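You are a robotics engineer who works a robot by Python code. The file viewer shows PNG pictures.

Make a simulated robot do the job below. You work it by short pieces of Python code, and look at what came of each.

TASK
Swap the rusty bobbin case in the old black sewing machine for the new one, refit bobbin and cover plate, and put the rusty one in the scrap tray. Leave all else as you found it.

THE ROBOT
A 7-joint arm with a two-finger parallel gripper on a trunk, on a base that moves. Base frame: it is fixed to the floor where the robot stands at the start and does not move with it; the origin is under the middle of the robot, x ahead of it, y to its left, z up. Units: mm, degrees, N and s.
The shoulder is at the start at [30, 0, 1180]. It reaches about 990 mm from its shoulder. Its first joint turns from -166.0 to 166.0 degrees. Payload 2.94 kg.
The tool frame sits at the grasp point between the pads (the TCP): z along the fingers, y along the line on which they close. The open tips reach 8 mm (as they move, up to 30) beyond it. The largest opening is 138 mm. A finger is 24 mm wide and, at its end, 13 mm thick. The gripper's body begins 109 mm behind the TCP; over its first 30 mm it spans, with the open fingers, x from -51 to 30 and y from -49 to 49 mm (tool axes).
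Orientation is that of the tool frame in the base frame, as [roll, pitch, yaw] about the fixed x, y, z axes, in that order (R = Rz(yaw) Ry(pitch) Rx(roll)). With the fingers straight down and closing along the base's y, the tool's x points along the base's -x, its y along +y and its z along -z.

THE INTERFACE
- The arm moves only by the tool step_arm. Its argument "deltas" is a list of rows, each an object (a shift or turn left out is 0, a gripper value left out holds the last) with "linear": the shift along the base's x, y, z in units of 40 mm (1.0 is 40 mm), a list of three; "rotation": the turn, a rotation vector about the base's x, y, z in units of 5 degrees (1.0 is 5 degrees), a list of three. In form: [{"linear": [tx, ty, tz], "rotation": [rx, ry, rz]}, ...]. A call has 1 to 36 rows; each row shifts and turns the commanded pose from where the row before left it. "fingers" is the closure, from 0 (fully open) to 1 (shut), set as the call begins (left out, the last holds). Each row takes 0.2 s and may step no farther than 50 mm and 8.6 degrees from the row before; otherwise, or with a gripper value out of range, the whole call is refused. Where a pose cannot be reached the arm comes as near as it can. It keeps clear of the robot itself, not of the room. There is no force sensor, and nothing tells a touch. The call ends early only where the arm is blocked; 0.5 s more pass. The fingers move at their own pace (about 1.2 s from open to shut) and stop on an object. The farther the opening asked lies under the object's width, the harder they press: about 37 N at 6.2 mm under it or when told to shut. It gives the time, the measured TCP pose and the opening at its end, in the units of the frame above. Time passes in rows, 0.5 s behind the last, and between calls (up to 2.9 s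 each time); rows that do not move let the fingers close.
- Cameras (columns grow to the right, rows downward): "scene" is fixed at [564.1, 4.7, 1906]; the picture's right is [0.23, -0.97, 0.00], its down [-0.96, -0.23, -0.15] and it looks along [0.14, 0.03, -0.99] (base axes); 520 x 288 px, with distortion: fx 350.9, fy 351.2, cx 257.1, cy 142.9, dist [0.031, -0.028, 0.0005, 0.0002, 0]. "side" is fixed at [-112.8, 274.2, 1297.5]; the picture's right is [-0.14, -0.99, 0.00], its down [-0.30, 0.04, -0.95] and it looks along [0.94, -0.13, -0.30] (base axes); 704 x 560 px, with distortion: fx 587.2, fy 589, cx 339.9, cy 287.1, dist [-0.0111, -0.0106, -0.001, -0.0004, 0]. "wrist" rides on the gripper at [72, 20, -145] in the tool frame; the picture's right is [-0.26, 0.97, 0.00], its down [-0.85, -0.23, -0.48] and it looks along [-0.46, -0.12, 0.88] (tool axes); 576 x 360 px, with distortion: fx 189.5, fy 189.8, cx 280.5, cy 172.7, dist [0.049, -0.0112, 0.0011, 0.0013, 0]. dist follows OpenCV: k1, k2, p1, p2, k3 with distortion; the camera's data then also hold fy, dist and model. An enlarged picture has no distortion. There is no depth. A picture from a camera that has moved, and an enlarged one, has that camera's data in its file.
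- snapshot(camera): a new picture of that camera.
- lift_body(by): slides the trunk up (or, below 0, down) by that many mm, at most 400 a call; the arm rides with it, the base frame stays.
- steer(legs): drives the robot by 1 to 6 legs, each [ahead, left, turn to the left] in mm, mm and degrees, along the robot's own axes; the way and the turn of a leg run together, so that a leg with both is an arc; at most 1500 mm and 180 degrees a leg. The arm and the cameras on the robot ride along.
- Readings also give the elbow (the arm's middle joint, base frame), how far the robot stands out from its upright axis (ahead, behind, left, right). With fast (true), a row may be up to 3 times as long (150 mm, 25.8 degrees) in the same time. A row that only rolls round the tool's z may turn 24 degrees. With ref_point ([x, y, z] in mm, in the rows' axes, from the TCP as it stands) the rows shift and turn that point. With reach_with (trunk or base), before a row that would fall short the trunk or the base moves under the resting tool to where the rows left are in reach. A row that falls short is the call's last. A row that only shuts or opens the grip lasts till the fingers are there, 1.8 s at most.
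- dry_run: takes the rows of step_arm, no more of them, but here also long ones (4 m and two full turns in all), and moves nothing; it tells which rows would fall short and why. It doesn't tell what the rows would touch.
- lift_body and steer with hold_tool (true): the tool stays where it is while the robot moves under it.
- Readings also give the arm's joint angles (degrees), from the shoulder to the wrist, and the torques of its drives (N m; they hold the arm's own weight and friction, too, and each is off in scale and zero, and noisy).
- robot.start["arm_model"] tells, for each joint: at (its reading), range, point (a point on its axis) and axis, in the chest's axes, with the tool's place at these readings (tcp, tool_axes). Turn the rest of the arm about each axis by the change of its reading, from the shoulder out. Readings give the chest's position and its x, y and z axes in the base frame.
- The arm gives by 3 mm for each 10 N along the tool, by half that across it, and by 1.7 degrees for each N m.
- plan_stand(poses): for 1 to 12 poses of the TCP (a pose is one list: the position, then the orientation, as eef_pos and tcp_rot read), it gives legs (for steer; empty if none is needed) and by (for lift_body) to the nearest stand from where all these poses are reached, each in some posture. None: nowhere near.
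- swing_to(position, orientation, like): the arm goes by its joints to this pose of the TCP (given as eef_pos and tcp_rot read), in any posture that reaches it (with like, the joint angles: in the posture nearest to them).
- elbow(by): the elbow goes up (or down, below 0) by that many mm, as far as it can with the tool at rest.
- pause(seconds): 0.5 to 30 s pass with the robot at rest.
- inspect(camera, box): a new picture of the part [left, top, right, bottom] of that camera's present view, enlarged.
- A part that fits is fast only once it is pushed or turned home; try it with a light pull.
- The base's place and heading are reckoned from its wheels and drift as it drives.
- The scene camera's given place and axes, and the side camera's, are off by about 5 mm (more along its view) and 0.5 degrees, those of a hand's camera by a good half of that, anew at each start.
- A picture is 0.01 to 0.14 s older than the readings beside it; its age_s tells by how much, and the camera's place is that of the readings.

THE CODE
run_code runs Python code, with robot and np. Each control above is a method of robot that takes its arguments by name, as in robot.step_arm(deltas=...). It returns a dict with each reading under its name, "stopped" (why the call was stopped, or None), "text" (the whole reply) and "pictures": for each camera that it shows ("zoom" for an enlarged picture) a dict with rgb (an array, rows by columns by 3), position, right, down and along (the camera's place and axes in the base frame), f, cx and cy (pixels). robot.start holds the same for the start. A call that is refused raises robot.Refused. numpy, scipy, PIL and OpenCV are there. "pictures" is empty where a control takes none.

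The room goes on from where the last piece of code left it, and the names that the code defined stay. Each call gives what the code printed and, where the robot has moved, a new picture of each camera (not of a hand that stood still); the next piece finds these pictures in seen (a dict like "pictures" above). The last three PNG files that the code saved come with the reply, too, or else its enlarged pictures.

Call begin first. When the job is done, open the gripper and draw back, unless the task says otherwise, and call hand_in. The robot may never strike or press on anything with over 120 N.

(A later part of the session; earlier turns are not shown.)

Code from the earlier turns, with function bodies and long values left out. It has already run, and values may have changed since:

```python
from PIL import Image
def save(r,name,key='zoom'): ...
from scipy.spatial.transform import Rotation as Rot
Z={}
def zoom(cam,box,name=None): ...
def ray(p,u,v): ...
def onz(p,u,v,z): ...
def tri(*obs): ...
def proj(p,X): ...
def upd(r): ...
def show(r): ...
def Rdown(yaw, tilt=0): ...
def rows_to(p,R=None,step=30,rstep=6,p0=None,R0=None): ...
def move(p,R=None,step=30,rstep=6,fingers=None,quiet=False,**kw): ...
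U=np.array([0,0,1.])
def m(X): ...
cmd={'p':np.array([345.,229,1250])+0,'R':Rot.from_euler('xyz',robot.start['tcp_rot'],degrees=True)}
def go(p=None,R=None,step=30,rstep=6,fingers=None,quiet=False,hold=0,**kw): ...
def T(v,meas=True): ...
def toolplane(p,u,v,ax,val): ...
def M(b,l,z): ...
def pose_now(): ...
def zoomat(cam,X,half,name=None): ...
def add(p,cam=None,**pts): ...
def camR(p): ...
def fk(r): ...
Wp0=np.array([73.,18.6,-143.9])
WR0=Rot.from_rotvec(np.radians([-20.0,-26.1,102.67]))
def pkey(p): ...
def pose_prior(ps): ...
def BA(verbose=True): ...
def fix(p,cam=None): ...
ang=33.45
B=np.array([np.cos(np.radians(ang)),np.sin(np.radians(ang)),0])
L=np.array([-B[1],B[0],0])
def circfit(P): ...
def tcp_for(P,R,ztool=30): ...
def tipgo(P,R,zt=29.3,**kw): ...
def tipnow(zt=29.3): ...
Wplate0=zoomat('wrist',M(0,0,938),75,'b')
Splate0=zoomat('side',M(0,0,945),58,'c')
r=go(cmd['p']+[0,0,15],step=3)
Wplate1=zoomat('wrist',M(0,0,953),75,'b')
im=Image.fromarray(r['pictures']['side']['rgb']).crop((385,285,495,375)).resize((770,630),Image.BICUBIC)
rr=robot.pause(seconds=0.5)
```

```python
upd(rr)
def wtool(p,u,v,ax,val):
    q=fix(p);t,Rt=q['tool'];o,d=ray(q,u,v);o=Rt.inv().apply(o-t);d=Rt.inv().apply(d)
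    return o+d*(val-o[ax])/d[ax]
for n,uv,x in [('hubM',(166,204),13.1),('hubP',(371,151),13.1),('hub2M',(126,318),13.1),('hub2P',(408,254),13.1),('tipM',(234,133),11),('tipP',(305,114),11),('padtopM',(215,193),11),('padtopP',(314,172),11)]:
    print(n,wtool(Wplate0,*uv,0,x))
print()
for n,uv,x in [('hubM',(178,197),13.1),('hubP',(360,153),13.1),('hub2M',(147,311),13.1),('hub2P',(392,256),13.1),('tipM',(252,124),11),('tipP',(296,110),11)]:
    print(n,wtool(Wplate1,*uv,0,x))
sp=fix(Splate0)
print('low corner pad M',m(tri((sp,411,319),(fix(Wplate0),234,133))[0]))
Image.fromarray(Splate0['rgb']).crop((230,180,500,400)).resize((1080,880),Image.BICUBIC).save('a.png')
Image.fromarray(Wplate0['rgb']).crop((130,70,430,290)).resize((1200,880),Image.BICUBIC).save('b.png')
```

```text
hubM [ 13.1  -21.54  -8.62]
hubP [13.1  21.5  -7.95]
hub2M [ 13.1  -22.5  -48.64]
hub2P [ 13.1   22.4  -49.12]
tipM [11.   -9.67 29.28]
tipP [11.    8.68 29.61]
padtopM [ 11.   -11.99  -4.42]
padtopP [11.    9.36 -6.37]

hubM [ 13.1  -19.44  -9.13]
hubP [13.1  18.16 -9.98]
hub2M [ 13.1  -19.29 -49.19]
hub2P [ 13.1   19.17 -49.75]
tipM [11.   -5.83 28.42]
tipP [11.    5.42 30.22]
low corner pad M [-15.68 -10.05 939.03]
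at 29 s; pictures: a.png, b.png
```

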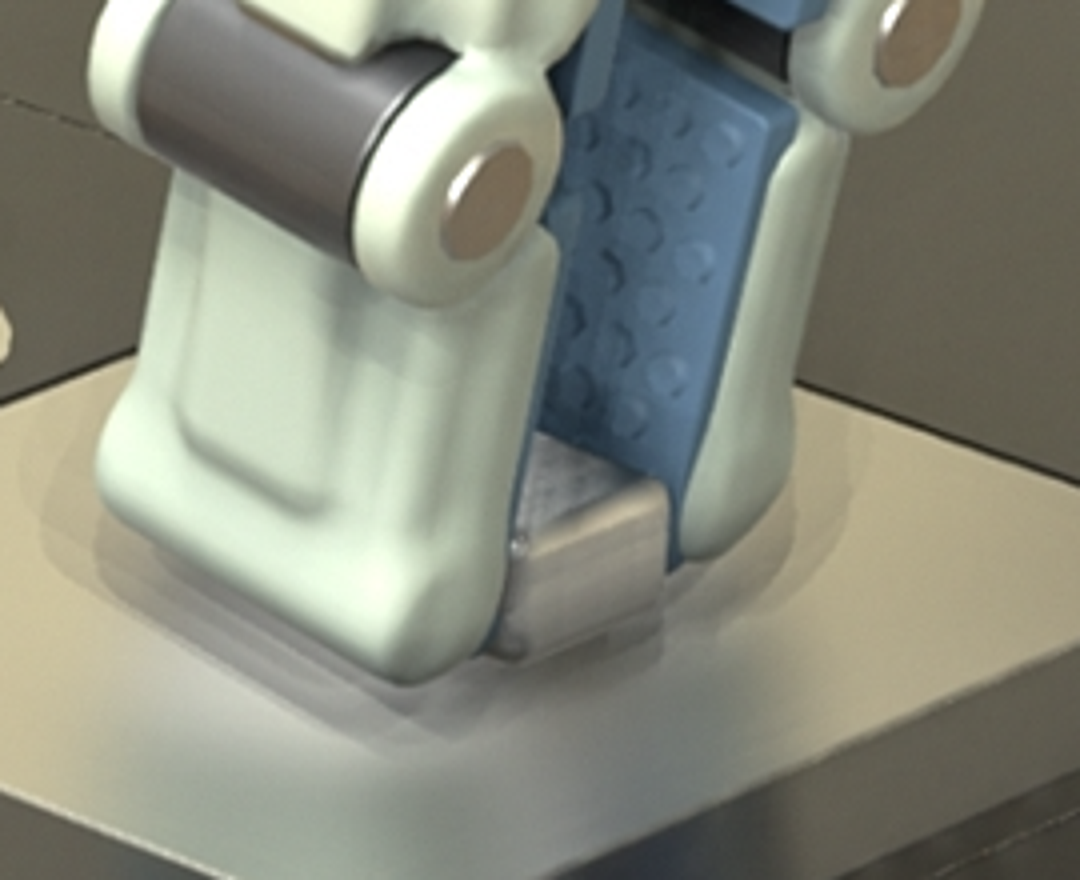

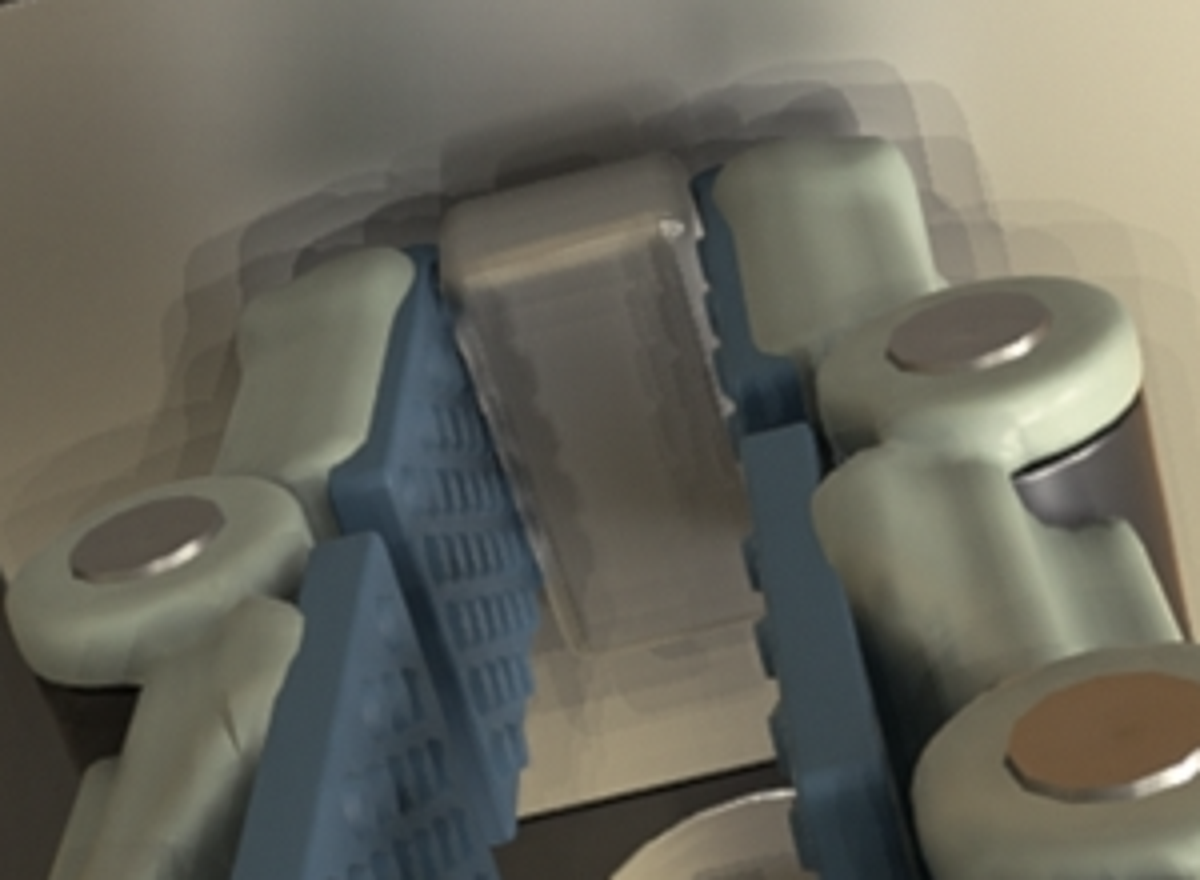

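```python
Rp=Rdown(ang,6)
r=tipgo(M(-4,0,953),Rp,step=6,rstep=2,fingers=0.8,hold=2)
r=tipgo(M(-3,0,938),Rp,step=4)
print(tipnow())
r=tipgo(M(-3,0,935),Rp,step=2)
print(tipnow())
zoomat('scene',M(25,0,1090),43,'a');zoomat('wrist',M(0,0,945),60,'b');zoomat('side',M(0,0,945),45,'c')
```

```text
t 30.3 pos [692.5, -4.8, 981.5] err [-0.6  -2.1  -0.64] rerr [ 0.03 -0.22  0.04] gap 28.0 stop None tq [-0.96, -23.52, 2.02, -7.4, 0.04, -0.27, 0.05]
t 31.5 pos [693.5, -4.0, 966.5] err [-0.44 -1.85 -0.64] rerr [ 0.03 -0.22  0.04] gap 28.0 stop None tq [-0.41, -23.46, 2.07, -7.13, 0.11, -0.25, 0.0]
[ -4.15  -0.6  937.37]
t 32.2 pos [694.1, -2.7, 964.8] err [ 0.16 -0.55  0.66] rerr [ 0.08 -0.31  0.04] gap 28.0 stop None tq [-1.12, -20.37, 1.62, -6.58, -0.03, -0.09, 0.03]
[ -2.88   0.15 935.68]
at 32 s; pictures: scene, wrist, side, a.png, b.png, c.png
```

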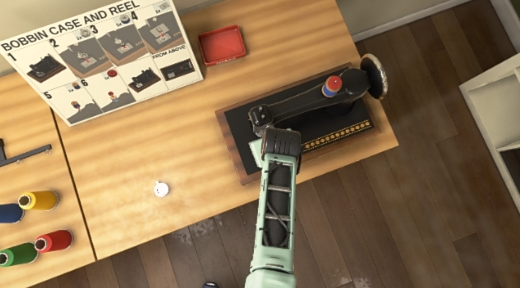

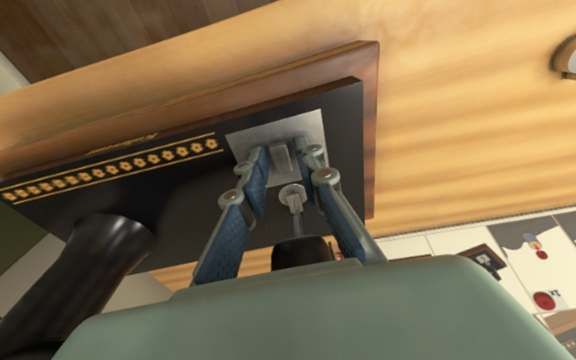

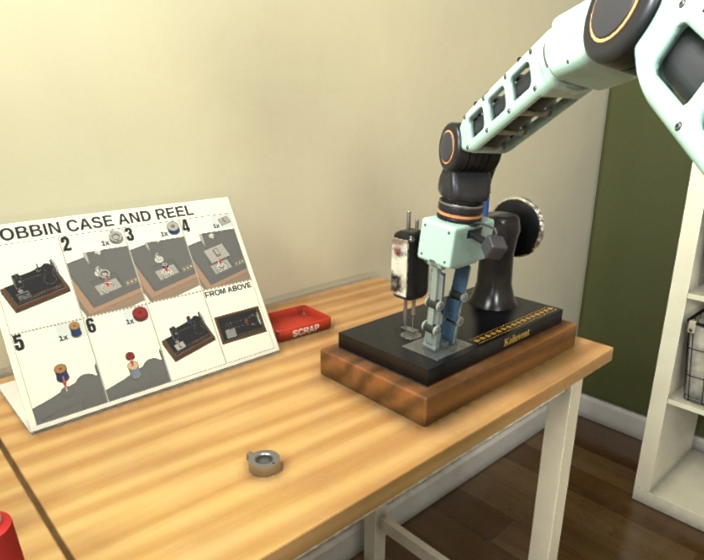

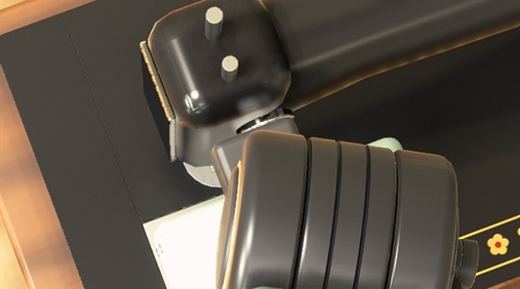

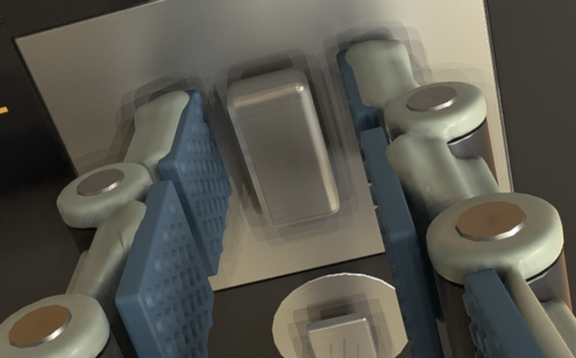

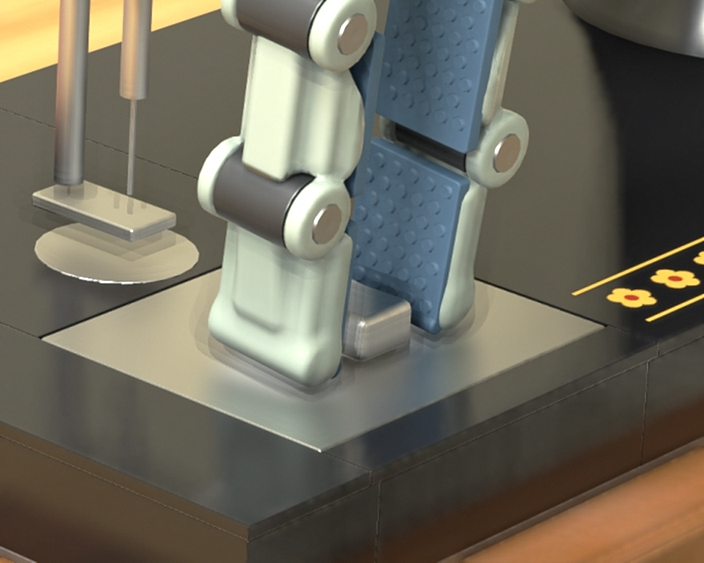

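```python
r=go(fingers=0.91,hold=3)
print(tipnow())
plate_pick=dict(p=cmd['p'].copy(),R=cmd['R'],r=r)
Wplate0=zoomat('wrist',M(0,0,938),75,'a')
r=go(cmd['p']+[0,0,7],step=2)
rr=robot.pause(seconds=1);print(rr['finger_gap'],rr['joint torques']);upd(rr)
print(tipnow())
Wplate1=zoomat('wrist',M(0,0,945),75,'b');zoomat('side',M(0,0,945),45,'c')
```

```text
t 33.8 pos [693.4, -4.9, 964.9] err [-0.54 -2.75  0.76] rerr [-0.   -0.36  0.03] gap 15.7 stop None tq [-2.15, -21.42, 2.92, -5.69, 0.72, 0.17, 0.02]
[ -4.68  -1.35 935.78]
t 34.9 pos [693.3, -4.1, 970.1] err [-0.64 -1.95 -1.04] rerr [ 0.08 -0.31  0.04] gap 15.7 stop None tq [-0.86, -24.0, 2.16, -8.17, 0.12, -0.17, 0.06]
15.7 [-0.79, -23.97, 2.11, -7.9, 0.1, -0.22, 0.04]
[ -4.4   -0.88 940.88]
at 36 s; pictures: scene, wrist, side, a.png, b.png, c.png
```

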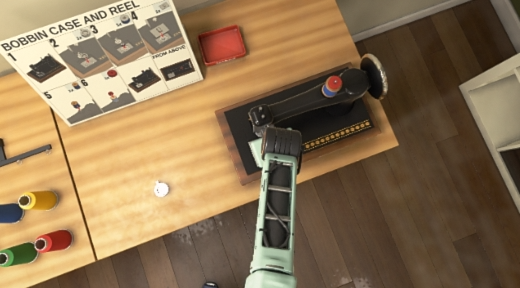

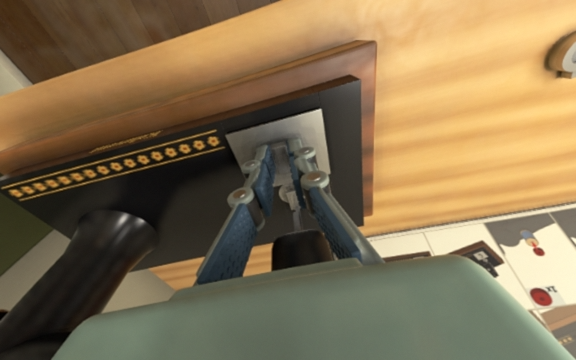

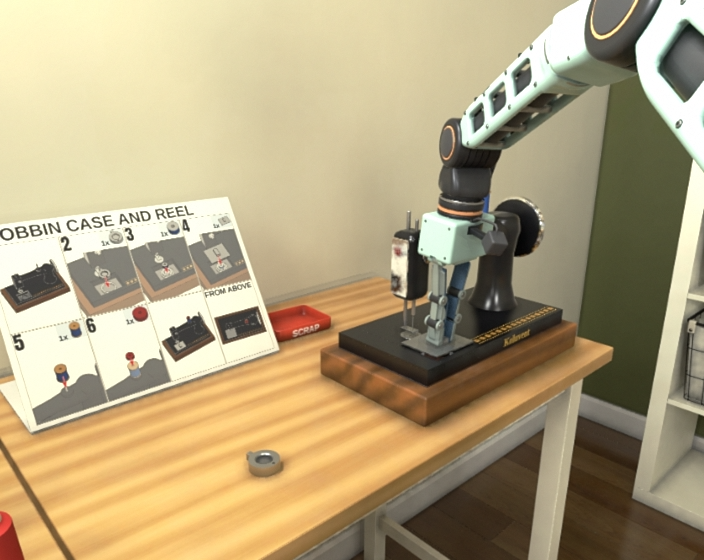

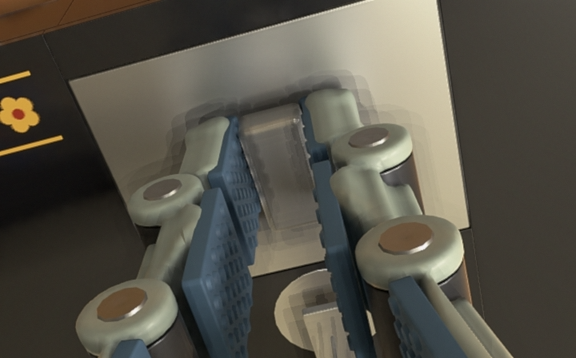

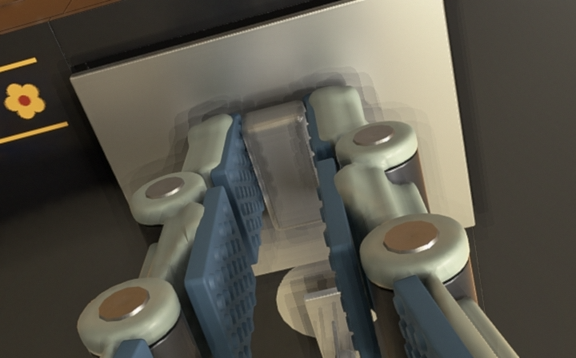

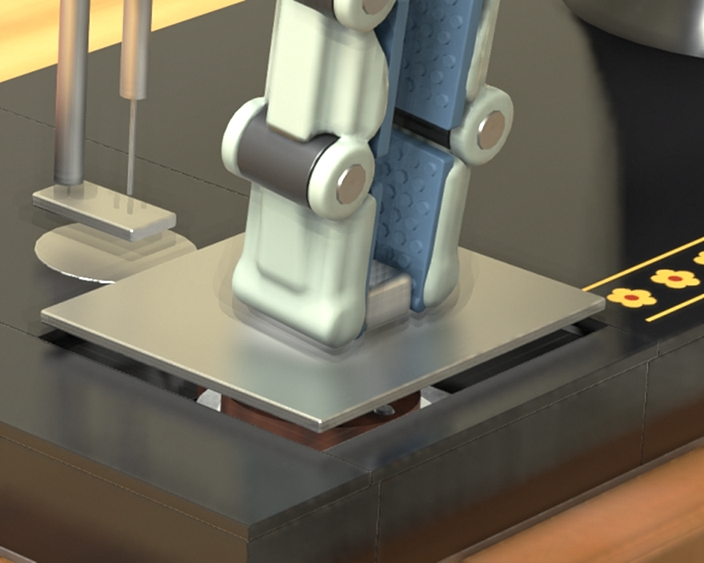

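```python
rr=robot.pause(seconds=2);print(rr['finger_gap']);upd(rr)
zoomat('side',M(0,0,945),45,'c')
sc=fix(robot.start['pictures']['scene'],'scene')
for n,uv in [('card L',(70,125)),('card R',(204,80)),('edge',(95,261)),('edge',(398,145)),('seam',(58,130)),('tray',(198,35)),('tray',(238,25)),('tray',(247,55)),('tray',(206,66)),('new',(161,188))]:
    print(n,m(onz(sc,*uv,859 if n!='tray' else 880)))
print('base',m(onz(sc,243,184,905)),m(onz(sc,215,111,905)))
```

```text
15.7
card L [285.33 523.02 859.  ]
card R [277.07 101.94 859.  ]
edge [-116.63  565.65  859.  ]
edge [-116.82 -371.98  859.  ]
seam [283.2  560.48 859.  ]
tray [410.46  70.95 880.  ]
tray [397.98 -54.98 880.  ]
tray [297.65 -47.14 880.  ]
tray [308.55  81.12 880.  ]
new [ 11.52 328.38 859.  ]
base [-64.57  99.07 905.  ] [160.9  101.99 905.  ]
at 38 s; pictures: scene, wrist, side, c.png
```

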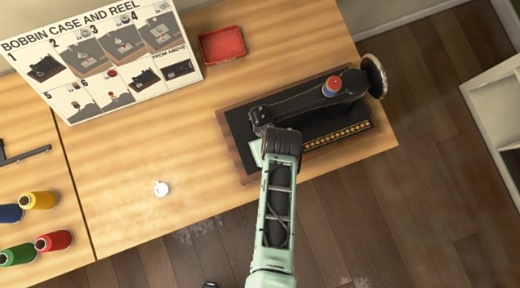

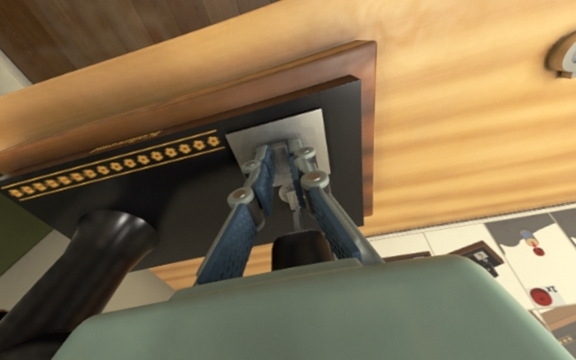

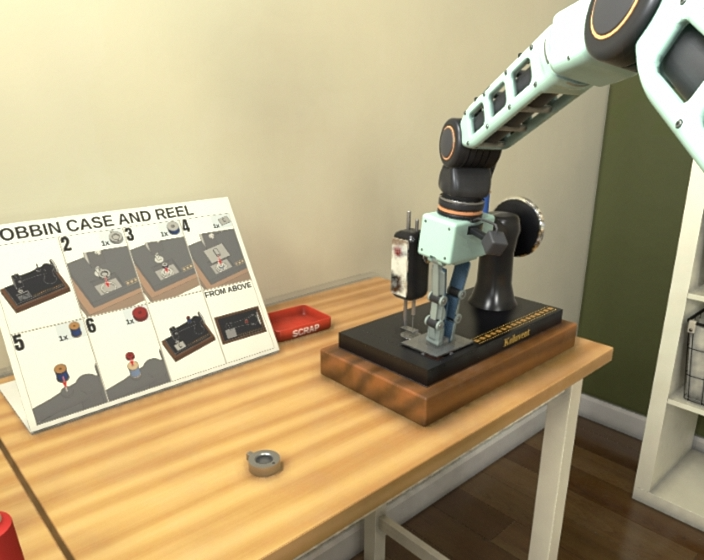

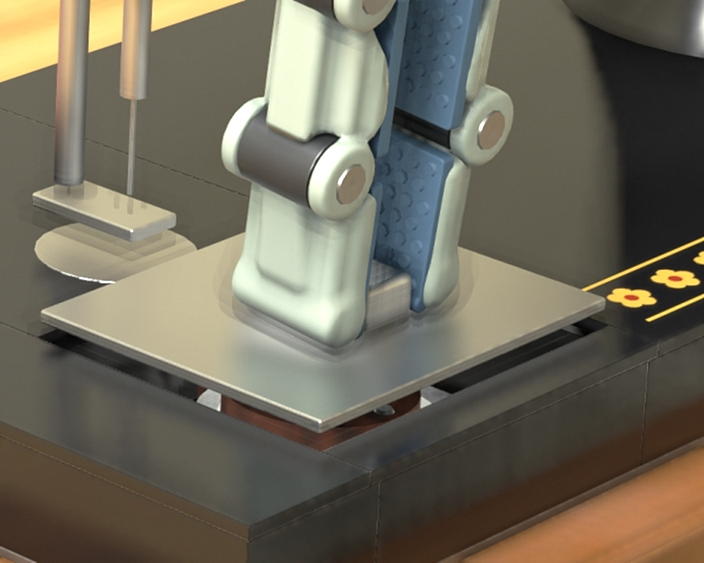

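```python
r=tipgo(M(-15,0,951),Rp,step=5)
r=tipgo(M(-15,190,951),Rp,step=14)
if r['finger_gap']>15:
    r=tipgo(M(87,220,880),Rp,step=14)
    r=tipgo(M(87,220,867),Rp,step=4)
print(tipnow())
zoomat('wrist',M(90,220,865),75,'b');zoomat('side',M(90,220,865),50,'c')
```

```text
t 39.0 pos [682.0, -10.1, 978.5] err [-1.93 -1.34 -1.64] rerr [-0.03 -0.5   0.12] gap 15.7 stop None tq [-0.43, -22.67, 2.23, -8.12, 0.18, -0.17, 0.0]
t 42.3 pos [576.4, 146.5, 981.2] err [-2.8  -3.27  1.06] rerr [-0.   -0.36  0.03] gap 15.7 stop None tq [-0.73, -19.21, 2.38, -7.41, 0.15, -0.18, -0.01]
t 44.8 pos [646.2, 227.8, 909.2] err [-1.56 -3.22  0.06] rerr [ 0.08 -0.31  0.04] gap 15.7 stop None tq [-0.47, -24.14, 2.16, -7.26, -0.01, -0.25, 0.08]
t 45.9 pos [646.3, 229.1, 895.5] err [-1.46 -1.92 -0.64] rerr [ 0.08 -0.31  0.04] gap 15.7 stop None tq [-1.13, -24.29, 1.85, -7.64, -0.09, -0.25, 0.07]
[ 85.01 219.91 866.38]
at 46 s; pictures: scene, wrist, side, b.png, c.png
```

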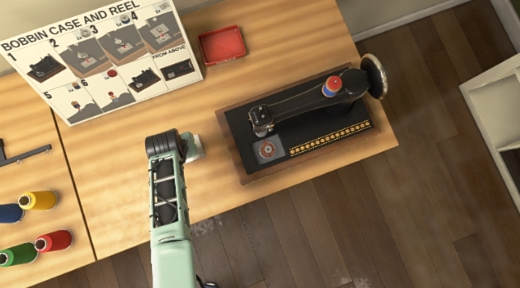

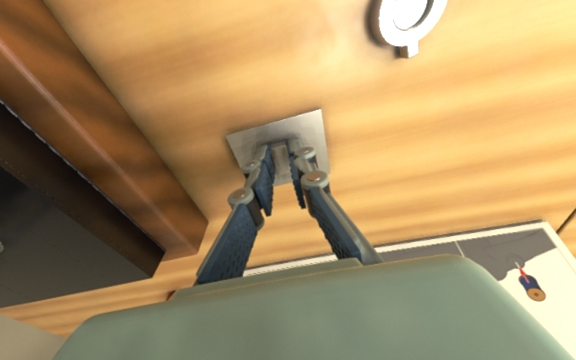

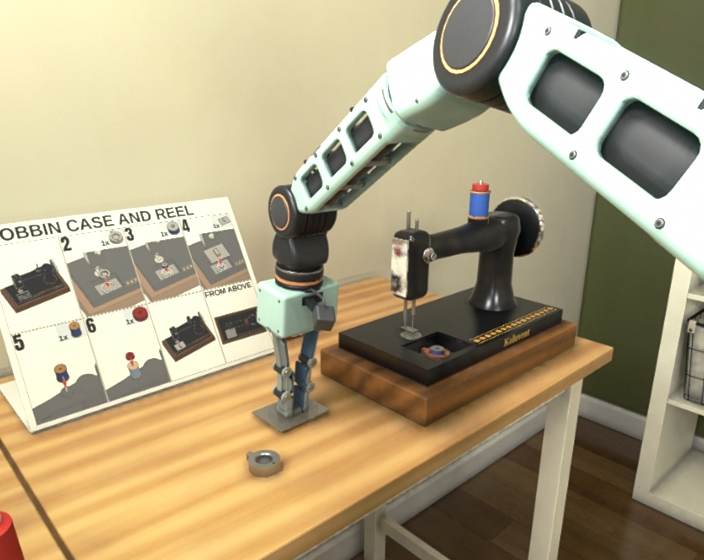

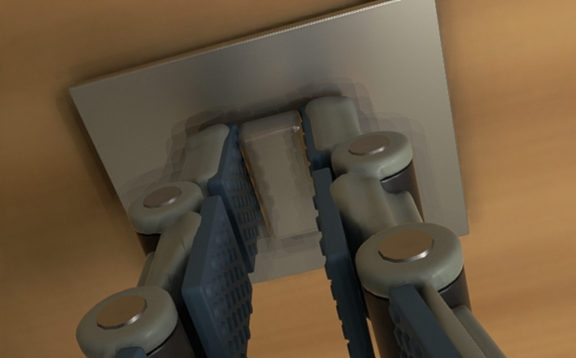

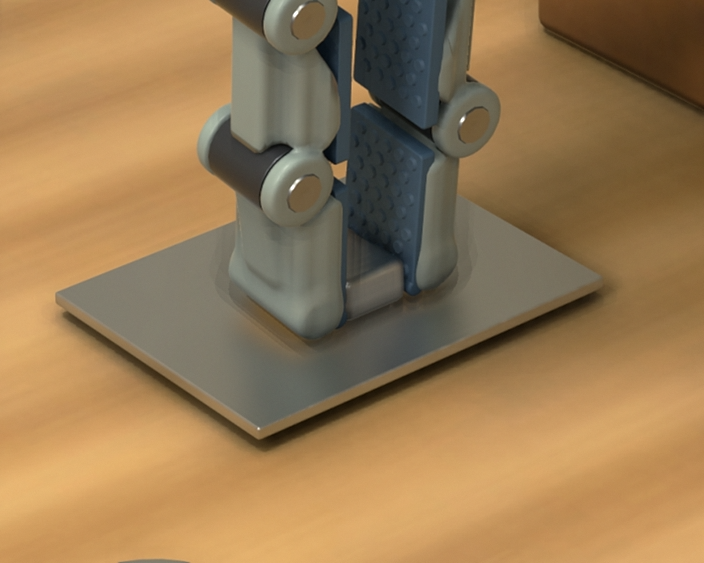

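```python
for i in range(4):
    r=go(cmd['p']+[0,0,-1.6],step=2); print(tipnow())
    if r['joint torques'][1]>-22: break
plate_put=dict(p=cmd['p'].copy(),R=cmd['R'],r=r)
r=go(fingers=0.8,hold=2)
r=go(cmd['p']+[0,0,40],step=8)
zoomat('side',M(90,220,865),50,'a');zoomat('scene',M(0,0,925),30,'b');zoomat('side',M(0,0,925),45,'c')
```

```text
t 46.4 pos [647.3, 229.4, 894.6] err [-0.46 -1.62  0.06] rerr [ 0.08 -0.31  0.04] gap 15.7 stop None tq [-0.86, -24.1, 1.99, -7.58, -0.04, -0.28, 0.04]
[ 86.01 219.6  865.48]
t 46.9 pos [647.9, 228.8, 892.7] err [ 0.14 -2.22 -0.24] rerr [ 0.08 -0.31  0.04] gap 15.7 stop None tq [-0.84, -24.51, 1.96, -7.06, -0.04, -0.31, 0.05]
[ 86.18 218.77 863.58]
t 47.3 pos [647.9, 228.7, 892.7] err [ 0.14 -2.32  1.36] rerr [ 0.08 -0.31  0.04] gap 15.7 stop None tq [-1.38, -22.22, 1.67, -6.92, -0.15, -0.28, 0.07]
[ 86.12 218.69 863.58]
t 47.8 pos [647.9, 228.7, 892.7] err [ 0.14 -2.32  2.96] rerr [ 0.08 -0.31  0.04] gap 15.7 stop None tq [-1.03, -19.7, 1.62, -5.88, -0.07, -0.32, 0.01]
[ 86.12 218.69 863.58]
t 48.8 pos [648.1, 228.7, 892.5] err [ 0.34 -2.32  2.76] rerr [ 0.14 -0.39  0.04] gap 27.6 stop None tq [-0.95, -20.4, 1.7, -5.56, -0.02, -0.29, 0.05]
t 50.4 pos [645.3, 227.7, 929.6] err [-2.46 -3.32 -0.14] rerr [ 0.08 -0.31 -0.06] gap 27.6 stop None tq [-1.21, -23.45, 1.77, -6.96, -0.08, -0.28, 0.09]
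at 50 s; pictures: scene, wrist, side, a.png, b.png, c.png
```

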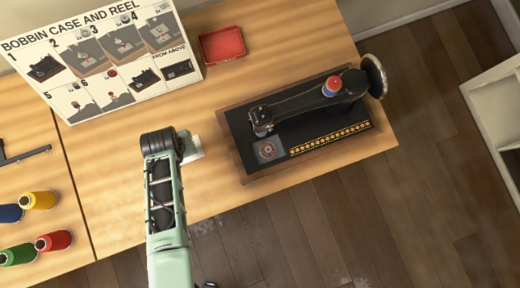

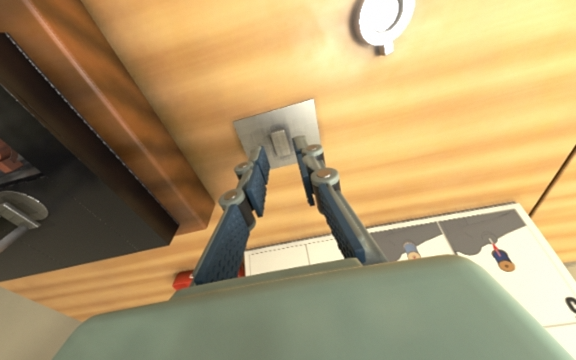

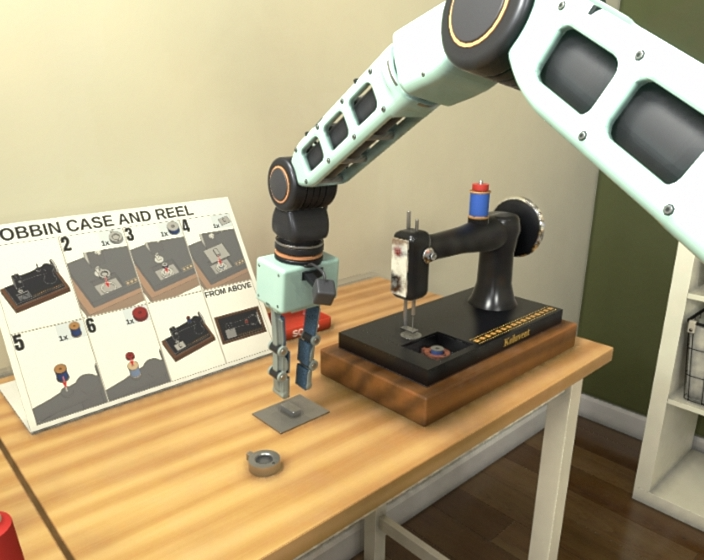

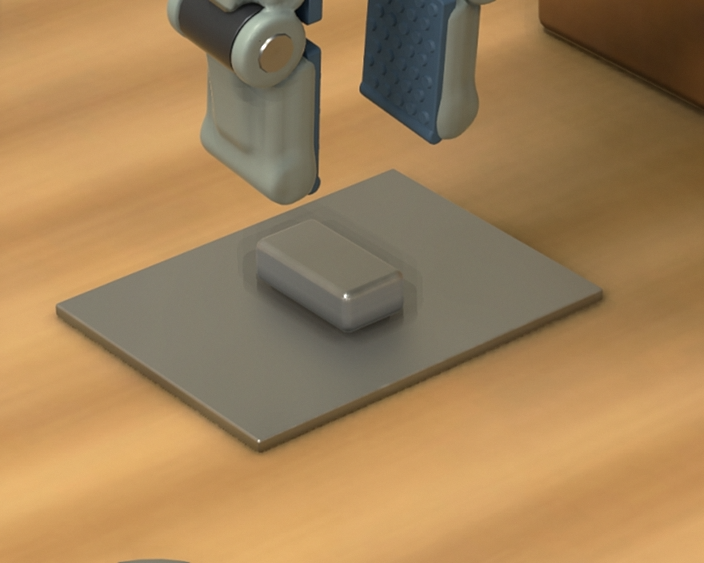

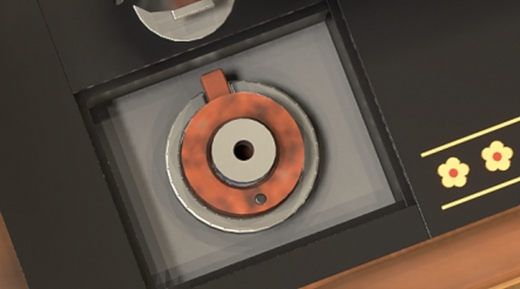

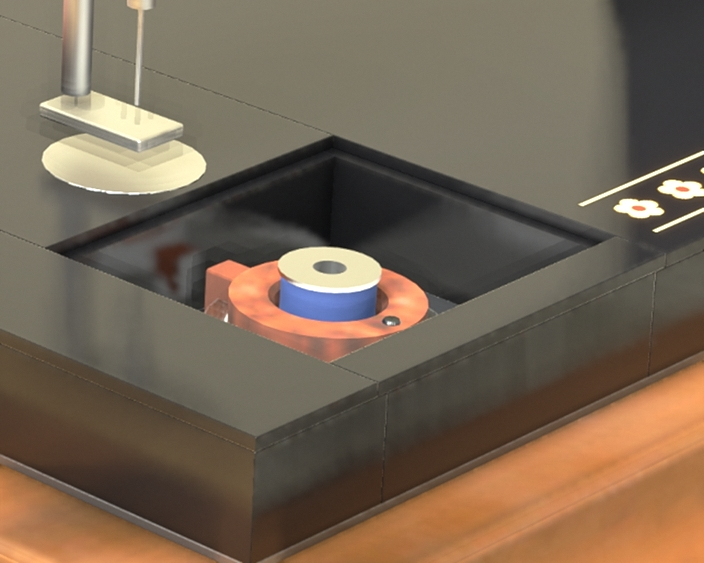

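```python
Sw,Cw=fix(Z['c']),fix(Z['b'])
for n,pa,pb in [('bobbin top',(329,267),(243,150)),('pin',(391,320),(260,199)),('lug L',(207,267),(201,75)),('lug R',(231,260),(221,69))]:
    X,e=tri((Sw,*pa),(Cw,*pb));print(n,m(X),e)
OFF=np.array([-1.0,-2.2,0])
r=tipgo(M(40,220,975),Rp,step=25,fingers=0.6,quiet=True)
r=tipgo(M(-15,60,975),Rdown(ang,12),step=25,quiet=True)
r=tipgo(M(5,0,975),Rdown(ang,12),step=15)
Wa=zoomat('wrist',M(0,0,925),60,'a')
```

```text
bobbin top [  0.1    0.15 929.27] [0.19 0.19]
pin [-16.01   0.24 923.19] [0.19 0.19]
lug L [ 28.75   3.43 920.85] [0.11 0.11]
lug R [ 28.28  -3.42 920.59] [0.04 0.04]
t 54.9 pos [698.5, 2.1, 1001.0] err [-0.89  0.01 -2.66] rerr [ 0.08 -0.3   0.23] gap 55.6 stop None tq [-1.37, -21.99, 2.08, -7.61, 0.07, -0.42, 0.09]
at 55 s; pictures: scene, wrist, side, a.png
```

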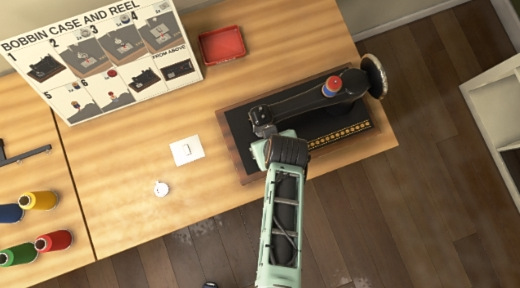

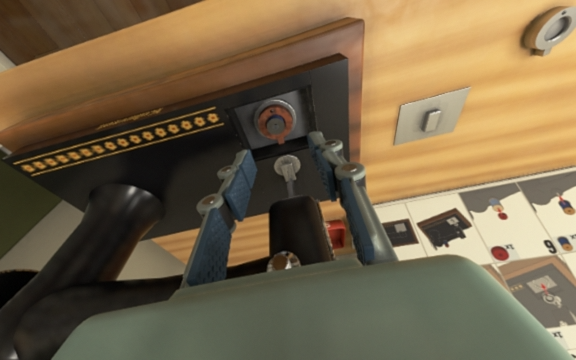

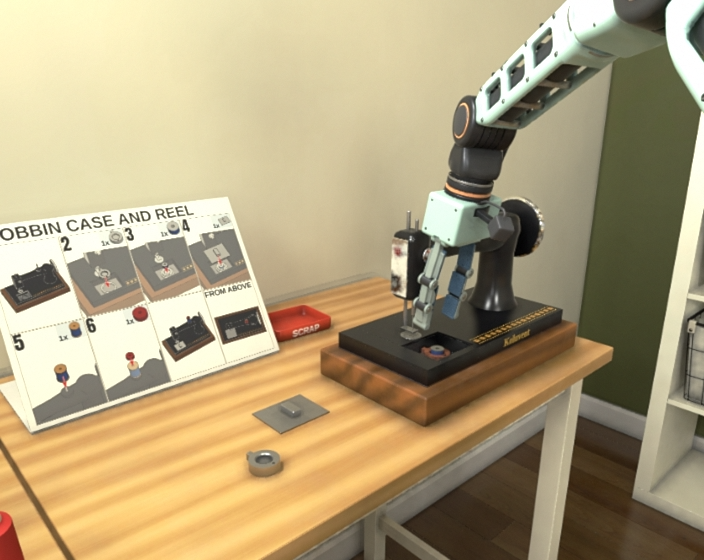

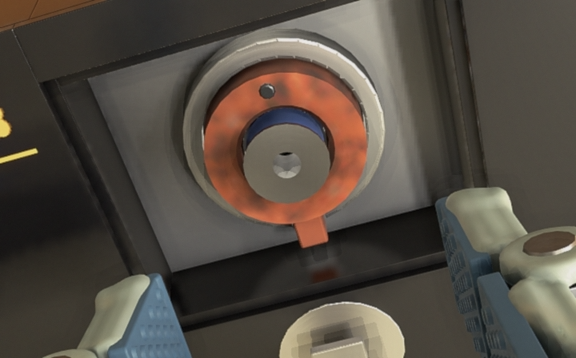

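```python
W=fix(Wa)
print('check',m(tri((W,286,164),(Sw,329,267),(Cw,243,150))[0]),tri((W,286,164),(Sw,329,267),(Cw,243,150))[1],tri((W,267,91),(Sw,391,320),(Cw,260,199))[1])
print(m(onz(W,286,164,929.3)),m(onz(W,267,91,923.2)))
for n,pa,pb in [('floor BL',(436,207),(325,17)),('floor FR',(88,78),(403,197)),('floor BR',(175,272),(325,17))]:
    X,e=tri((W,*pa),(Cw,*pb));print(n,m(X),e)
for z in (905,907,909): print(z,[m(onz(W,*uv,z)) for uv in [(88,78),(175,272),(436,207)]])
for z in (912,914,916):
    print(z,'ringC',circfit([m(onz(Cw,*u,z)) for u in [(166,155),(319,157),(243,232),(188,209),(297,101)]])[:2],'ringW',circfit([m(onz(W,*u,z)) for u in [(183,135),(385,125),(280,38),(208,196),(357,190)]])[:2])
for z in (921,922,923):
    print(z,'caseC',circfit([m(onz(Cw,*u,z)) for u in [(181,153),(305,153),(243,215),(245,91)]])[:2],'caseW',circfit([m(onz(W,*u,z)) for u in [(203,148),(368,143),(280,71),(278,224)]])[:2],'caseS',circfit([m(onz(Sw,*u,z)) for u in [(229,292),(429,302),(325,337)]])[:2])
print('bobbin',circfit([m(onz(W,*u,929.3)) for u in [(243,165),(331,162),(286,123),(287,204)]])[:2],circfit([m(onz(Sw,*u,929.3)) for u in [(277,265),(382,268),(329,246),(329,288)]])[:2])
print('recess',[m(onz(Sw,*uv,934.7)) for uv in [(47,249),(333,134),(614,235),(331,365)]])
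print('ledge',[m(onz(Sw,*uv,932.2)) for uv in [(333,152)]])
Image.fromarray(Wa['rgb']).crop((160,10,420,270)).resize((1040,1040),Image.BICUBIC).save('a.png')
```

```text
check [  0.22   0.08 929.31] [0.24 0.16 0.29] [0.38 0.14 0.37]
[  0.48  -0.01 929.3 ] [-15.37   0.15 923.2 ]
floor BL [ 11.14  -2.11 973.7 ] [34.98 34.98]
floor FR [-30.12 -41.   920.71] [2.92 2.92]
floor BR [ 34.41 -42.14 907.76] [0.7 0.7]
905 [array([-23.31, -42.89, 905.  ]), array([ 36.29, -42.24, 905.  ]), array([ 37.1 ,  34.05, 905.  ])]
907 [array([-23.99, -42.32, 907.  ]), array([ 35.07, -41.68, 907.  ]), array([ 35.87,  33.92, 907.  ])]
909 [array([-24.67, -41.76, 909.  ]), array([ 33.85, -41.12, 909.  ]), array([ 34.64,  33.79, 909.  ])]
912 ringC (array([ 0.36, -0.6 ]), np.float64(25.12021028370061)) ringW (array([ 2.  , -0.44]), np.float64(25.1936328805706))
914 ringC (array([ 0.14, -0.45]), np.float64(25.069190051596888)) ringW (array([ 1.06, -0.25]), np.float64(24.959611754845973))
916 ringC (array([-0.09, -0.29]), np.float64(25.01816981949315)) ringW (array([ 0.12, -0.07]), np.float64(24.725590629121328))
921 caseC (array([ 0.03, -0.29]), np.float64(20.14872753070234)) caseW (array([1.58, 0.02]), np.float64(20.170107929337025)) caseS (array([ 2.67, -3.29]), np.float64(19.89033369026783))
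922 caseC (array([-0.09, -0.21]), np.float64(20.128077326194955)) caseW (array([1.09, 0.11]), np.float64(20.072342266454466)) caseS (array([ 1.27, -1.49]), np.float64(19.83760808810495))
923 caseC (array([-0.2 , -0.13]), np.float64(20.10742712168758)) caseW (array([0.61, 0.21]), np.float64(19.974576603571954)) caseS (array([-0.13,  0.31]), np.float64(19.784882485942102))
bobbin (array([0.75, 0.19]), np.float64(10.445120678141182)) (array([0.21, 0.16]), np.float64(10.477112561642677))
recess [array([ 35.42,  45.16, 934.7 ]), array([ 36.59, -45.18, 934.7 ]), array([-35.25, -44.97, 934.7 ]), array([-36.92,  45.69, 934.7 ])]
ledge [array([ 34. , -42.2, 932.2])]
at 55 s; pictures: a.png
```

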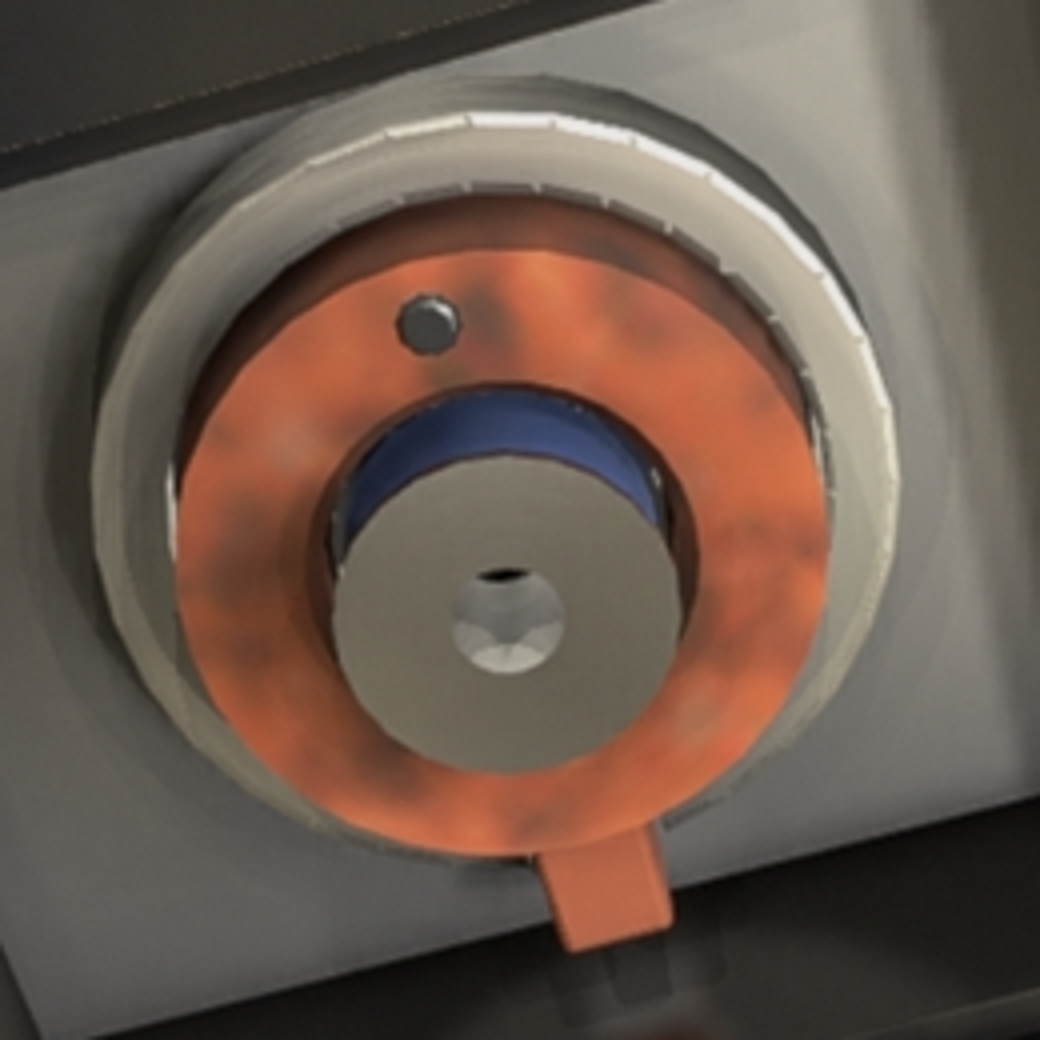

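```python
def fg(gap): return 1-(gap-0.4)/138
def pose_prior(ps):
    q=ps[0]['pose']; P=[q['pos']]; Rs=[q['R']]
    for p in ps:
        if p.get('cam')=='wrist':
            Rt=Rot.from_matrix(camR(p))*WR0.inv(); Rs.append(Rt); P.append(p['position']-q['R'].apply(Wp0)); break
    return np.mean(P,0),Rot.concatenate(Rs).mean()
def tipest(p,zt=29.3):
    t,Rt=fix(p)['tool']; return m(t+Rt.apply([0,0,zt]))
def nudge(db=0,dl=0,dz=0,**kw):
    kw.setdefault('step',2); return go(cmd['p']+db*B+dl*L+dz*U,**kw)
Rc=Rdown(ang,14)
r=tipgo(M(3,0,945),Rc,step=8,fingers=fg(47))
r=tipgo(M(3.5,0,929),Rc,step=4)
Wa=zoomat('wrist',M(0,0,925),60,'a');print(tipnow(),tipest(Wa))
zoomat('side',M(0,0,935),45,'b');zoomat('scene',M(25,0,1080),43,'c')
```

```text
t 56.1 pos [696.8, -2.1, 973.8] err [-0.08 -2.54  0.37] rerr [-0.05 -0.27  0.1 ] gap 46.4 stop None tq [-0.5, -22.16, 2.5, -7.42, 0.2, -0.44, 0.02]
t 57.5 pos [696.6, 0.0, 956.2] err [-0.7  -0.71 -1.23] rerr [-0.05 -0.27  0.1 ] gap 46.4 stop None tq [-1.15, -22.82, 2.41, -7.07, 0.15, -0.49, 0.09]
[  4.67   0.99 927.8 ] [  4.6    1.13 928.17]
at 57 s; pictures: scene, wrist, side, a.png, b.png, c.png
```

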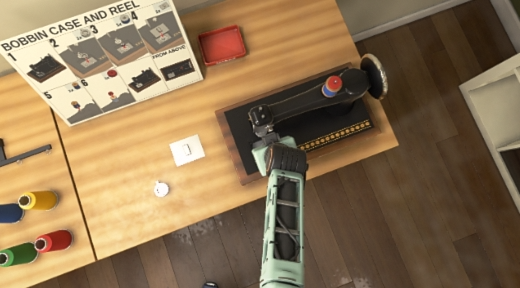

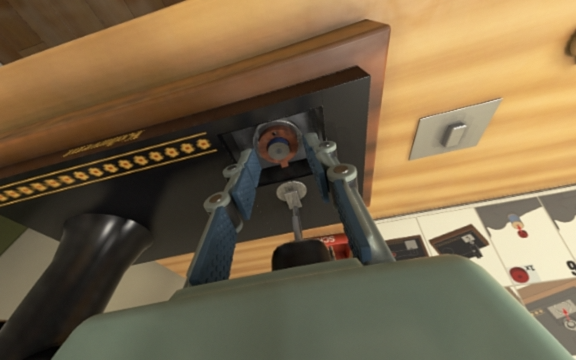

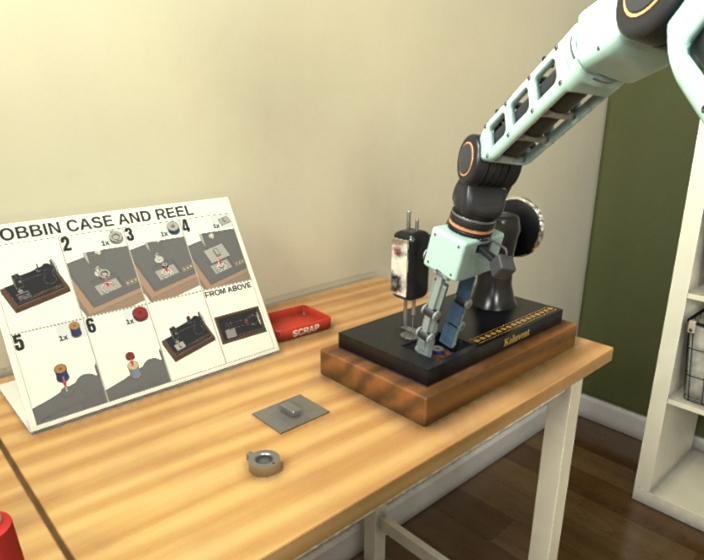

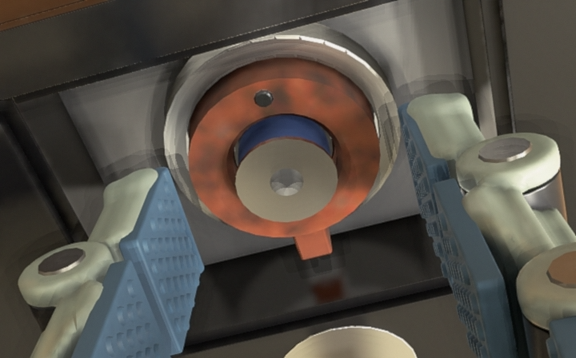

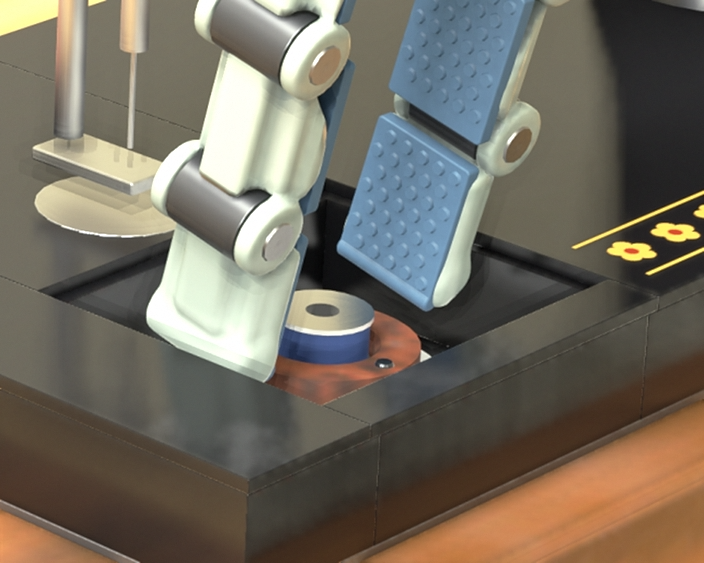

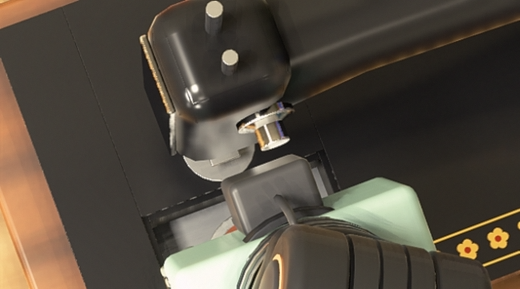

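```python
W=fix(Wa);print(m(onz(W,286,181,929.3)),m(onz(W,263,98,923.2)))
r=nudge(-0.7,-0.9,-7,step=2);print(tipnow())
for i in range(4):
    r=nudge(0,0,-1.5); print(tipnow())
    if r['joint torques'][1]>-21.3: break
Wa=zoomat('wrist',M(0,0,925),60,'a');print(tipnow(),tipest(Wa))
zoomat('side',M(0,0,935),45,'b');zoomat('scene',M(25,0,1080),43,'c')
```

```text
[  1.14  -0.04 929.3 ] [-14.94   0.01 923.2 ]
t 58.5 pos [697.3, -2.4, 949.9] err [ 0.09 -1.98 -0.53] rerr [-0.05 -0.27  0.1 ] gap 46.4 stop None tq [-0.72, -22.45, 2.41, -7.18, 0.17, -0.46, 0.03]
[  3.93  -1.4  921.5 ]
t 59.0 pos [697.6, -2.6, 949.3] err [ 0.39 -2.18  0.37] rerr [-0.05 -0.27  0.1 ] gap 46.4 stop None tq [-0.88, -22.24, 2.38, -6.96, 0.16, -0.46, 0.03]
[  4.07  -1.73 920.9 ]
t 59.5 pos [697.5, -2.6, 948.8] err [ 0.29 -2.18  1.37] rerr [-0.05 -0.27  0.1 ] gap 46.7 stop None tq [-0.56, -20.75, 2.4, -6.7, 0.16, -0.43, -0.02]
[  3.98  -1.67 920.4 ]
[  3.98  -1.67 920.4 ] [  3.77  -1.26 920.48]
at 60 s; pictures: scene, wrist, side, a.png, b.png, c.png
```

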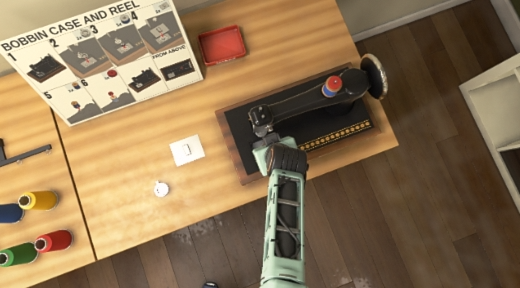

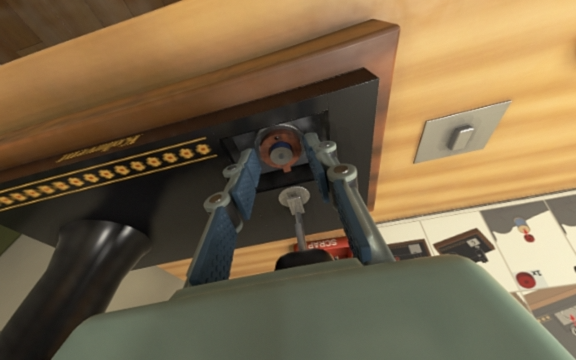

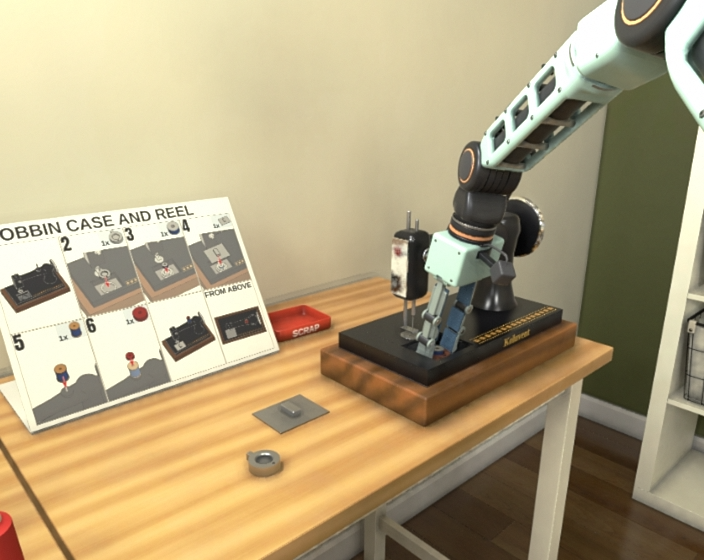

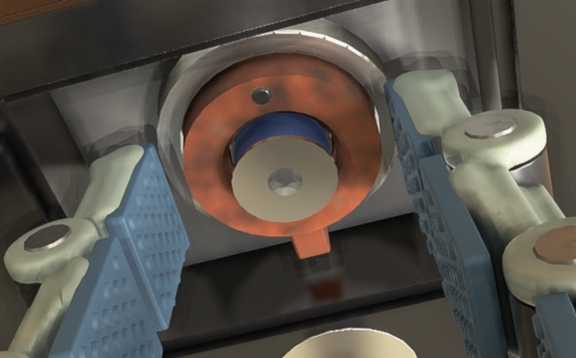

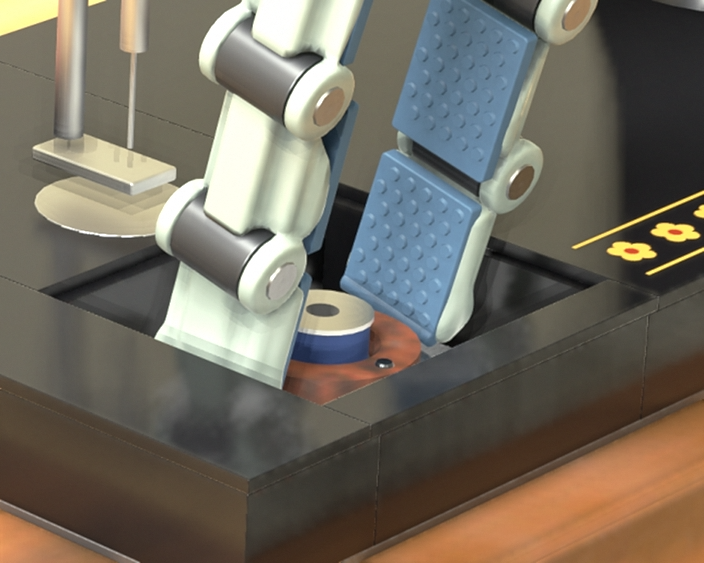

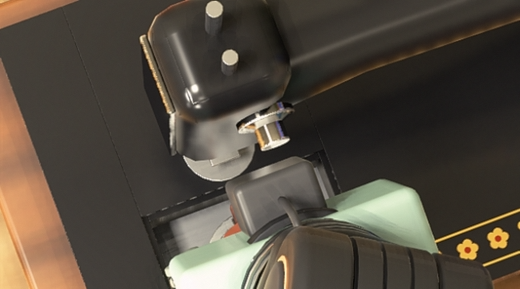

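```python
r=nudge(0,0.5,-1.5); print(tipnow())
Wa=zoomat('wrist',M(0,0,922),48,'a');print(tipnow(),tipest(Wa))
Sa=zoomat('side',M(0,-15,922),25,'b')
W=fix(Wa);S=fix(Sa)
```

```text
t 59.9 pos [697.1, -2.8, 947.2] err [ 0.16 -2.8   1.27] rerr [ 0.   -0.36  0.2 ] gap 46.7 stop None tq [-1.28, -20.12, 2.29, -6.04, 0.15, -0.27, 0.05]
[  3.59  -1.61 918.81]
[  3.59  -1.61 918.81] [  3.69  -0.87 919.68]
at 60 s; pictures: scene, wrist, side, a.png, b.png
```

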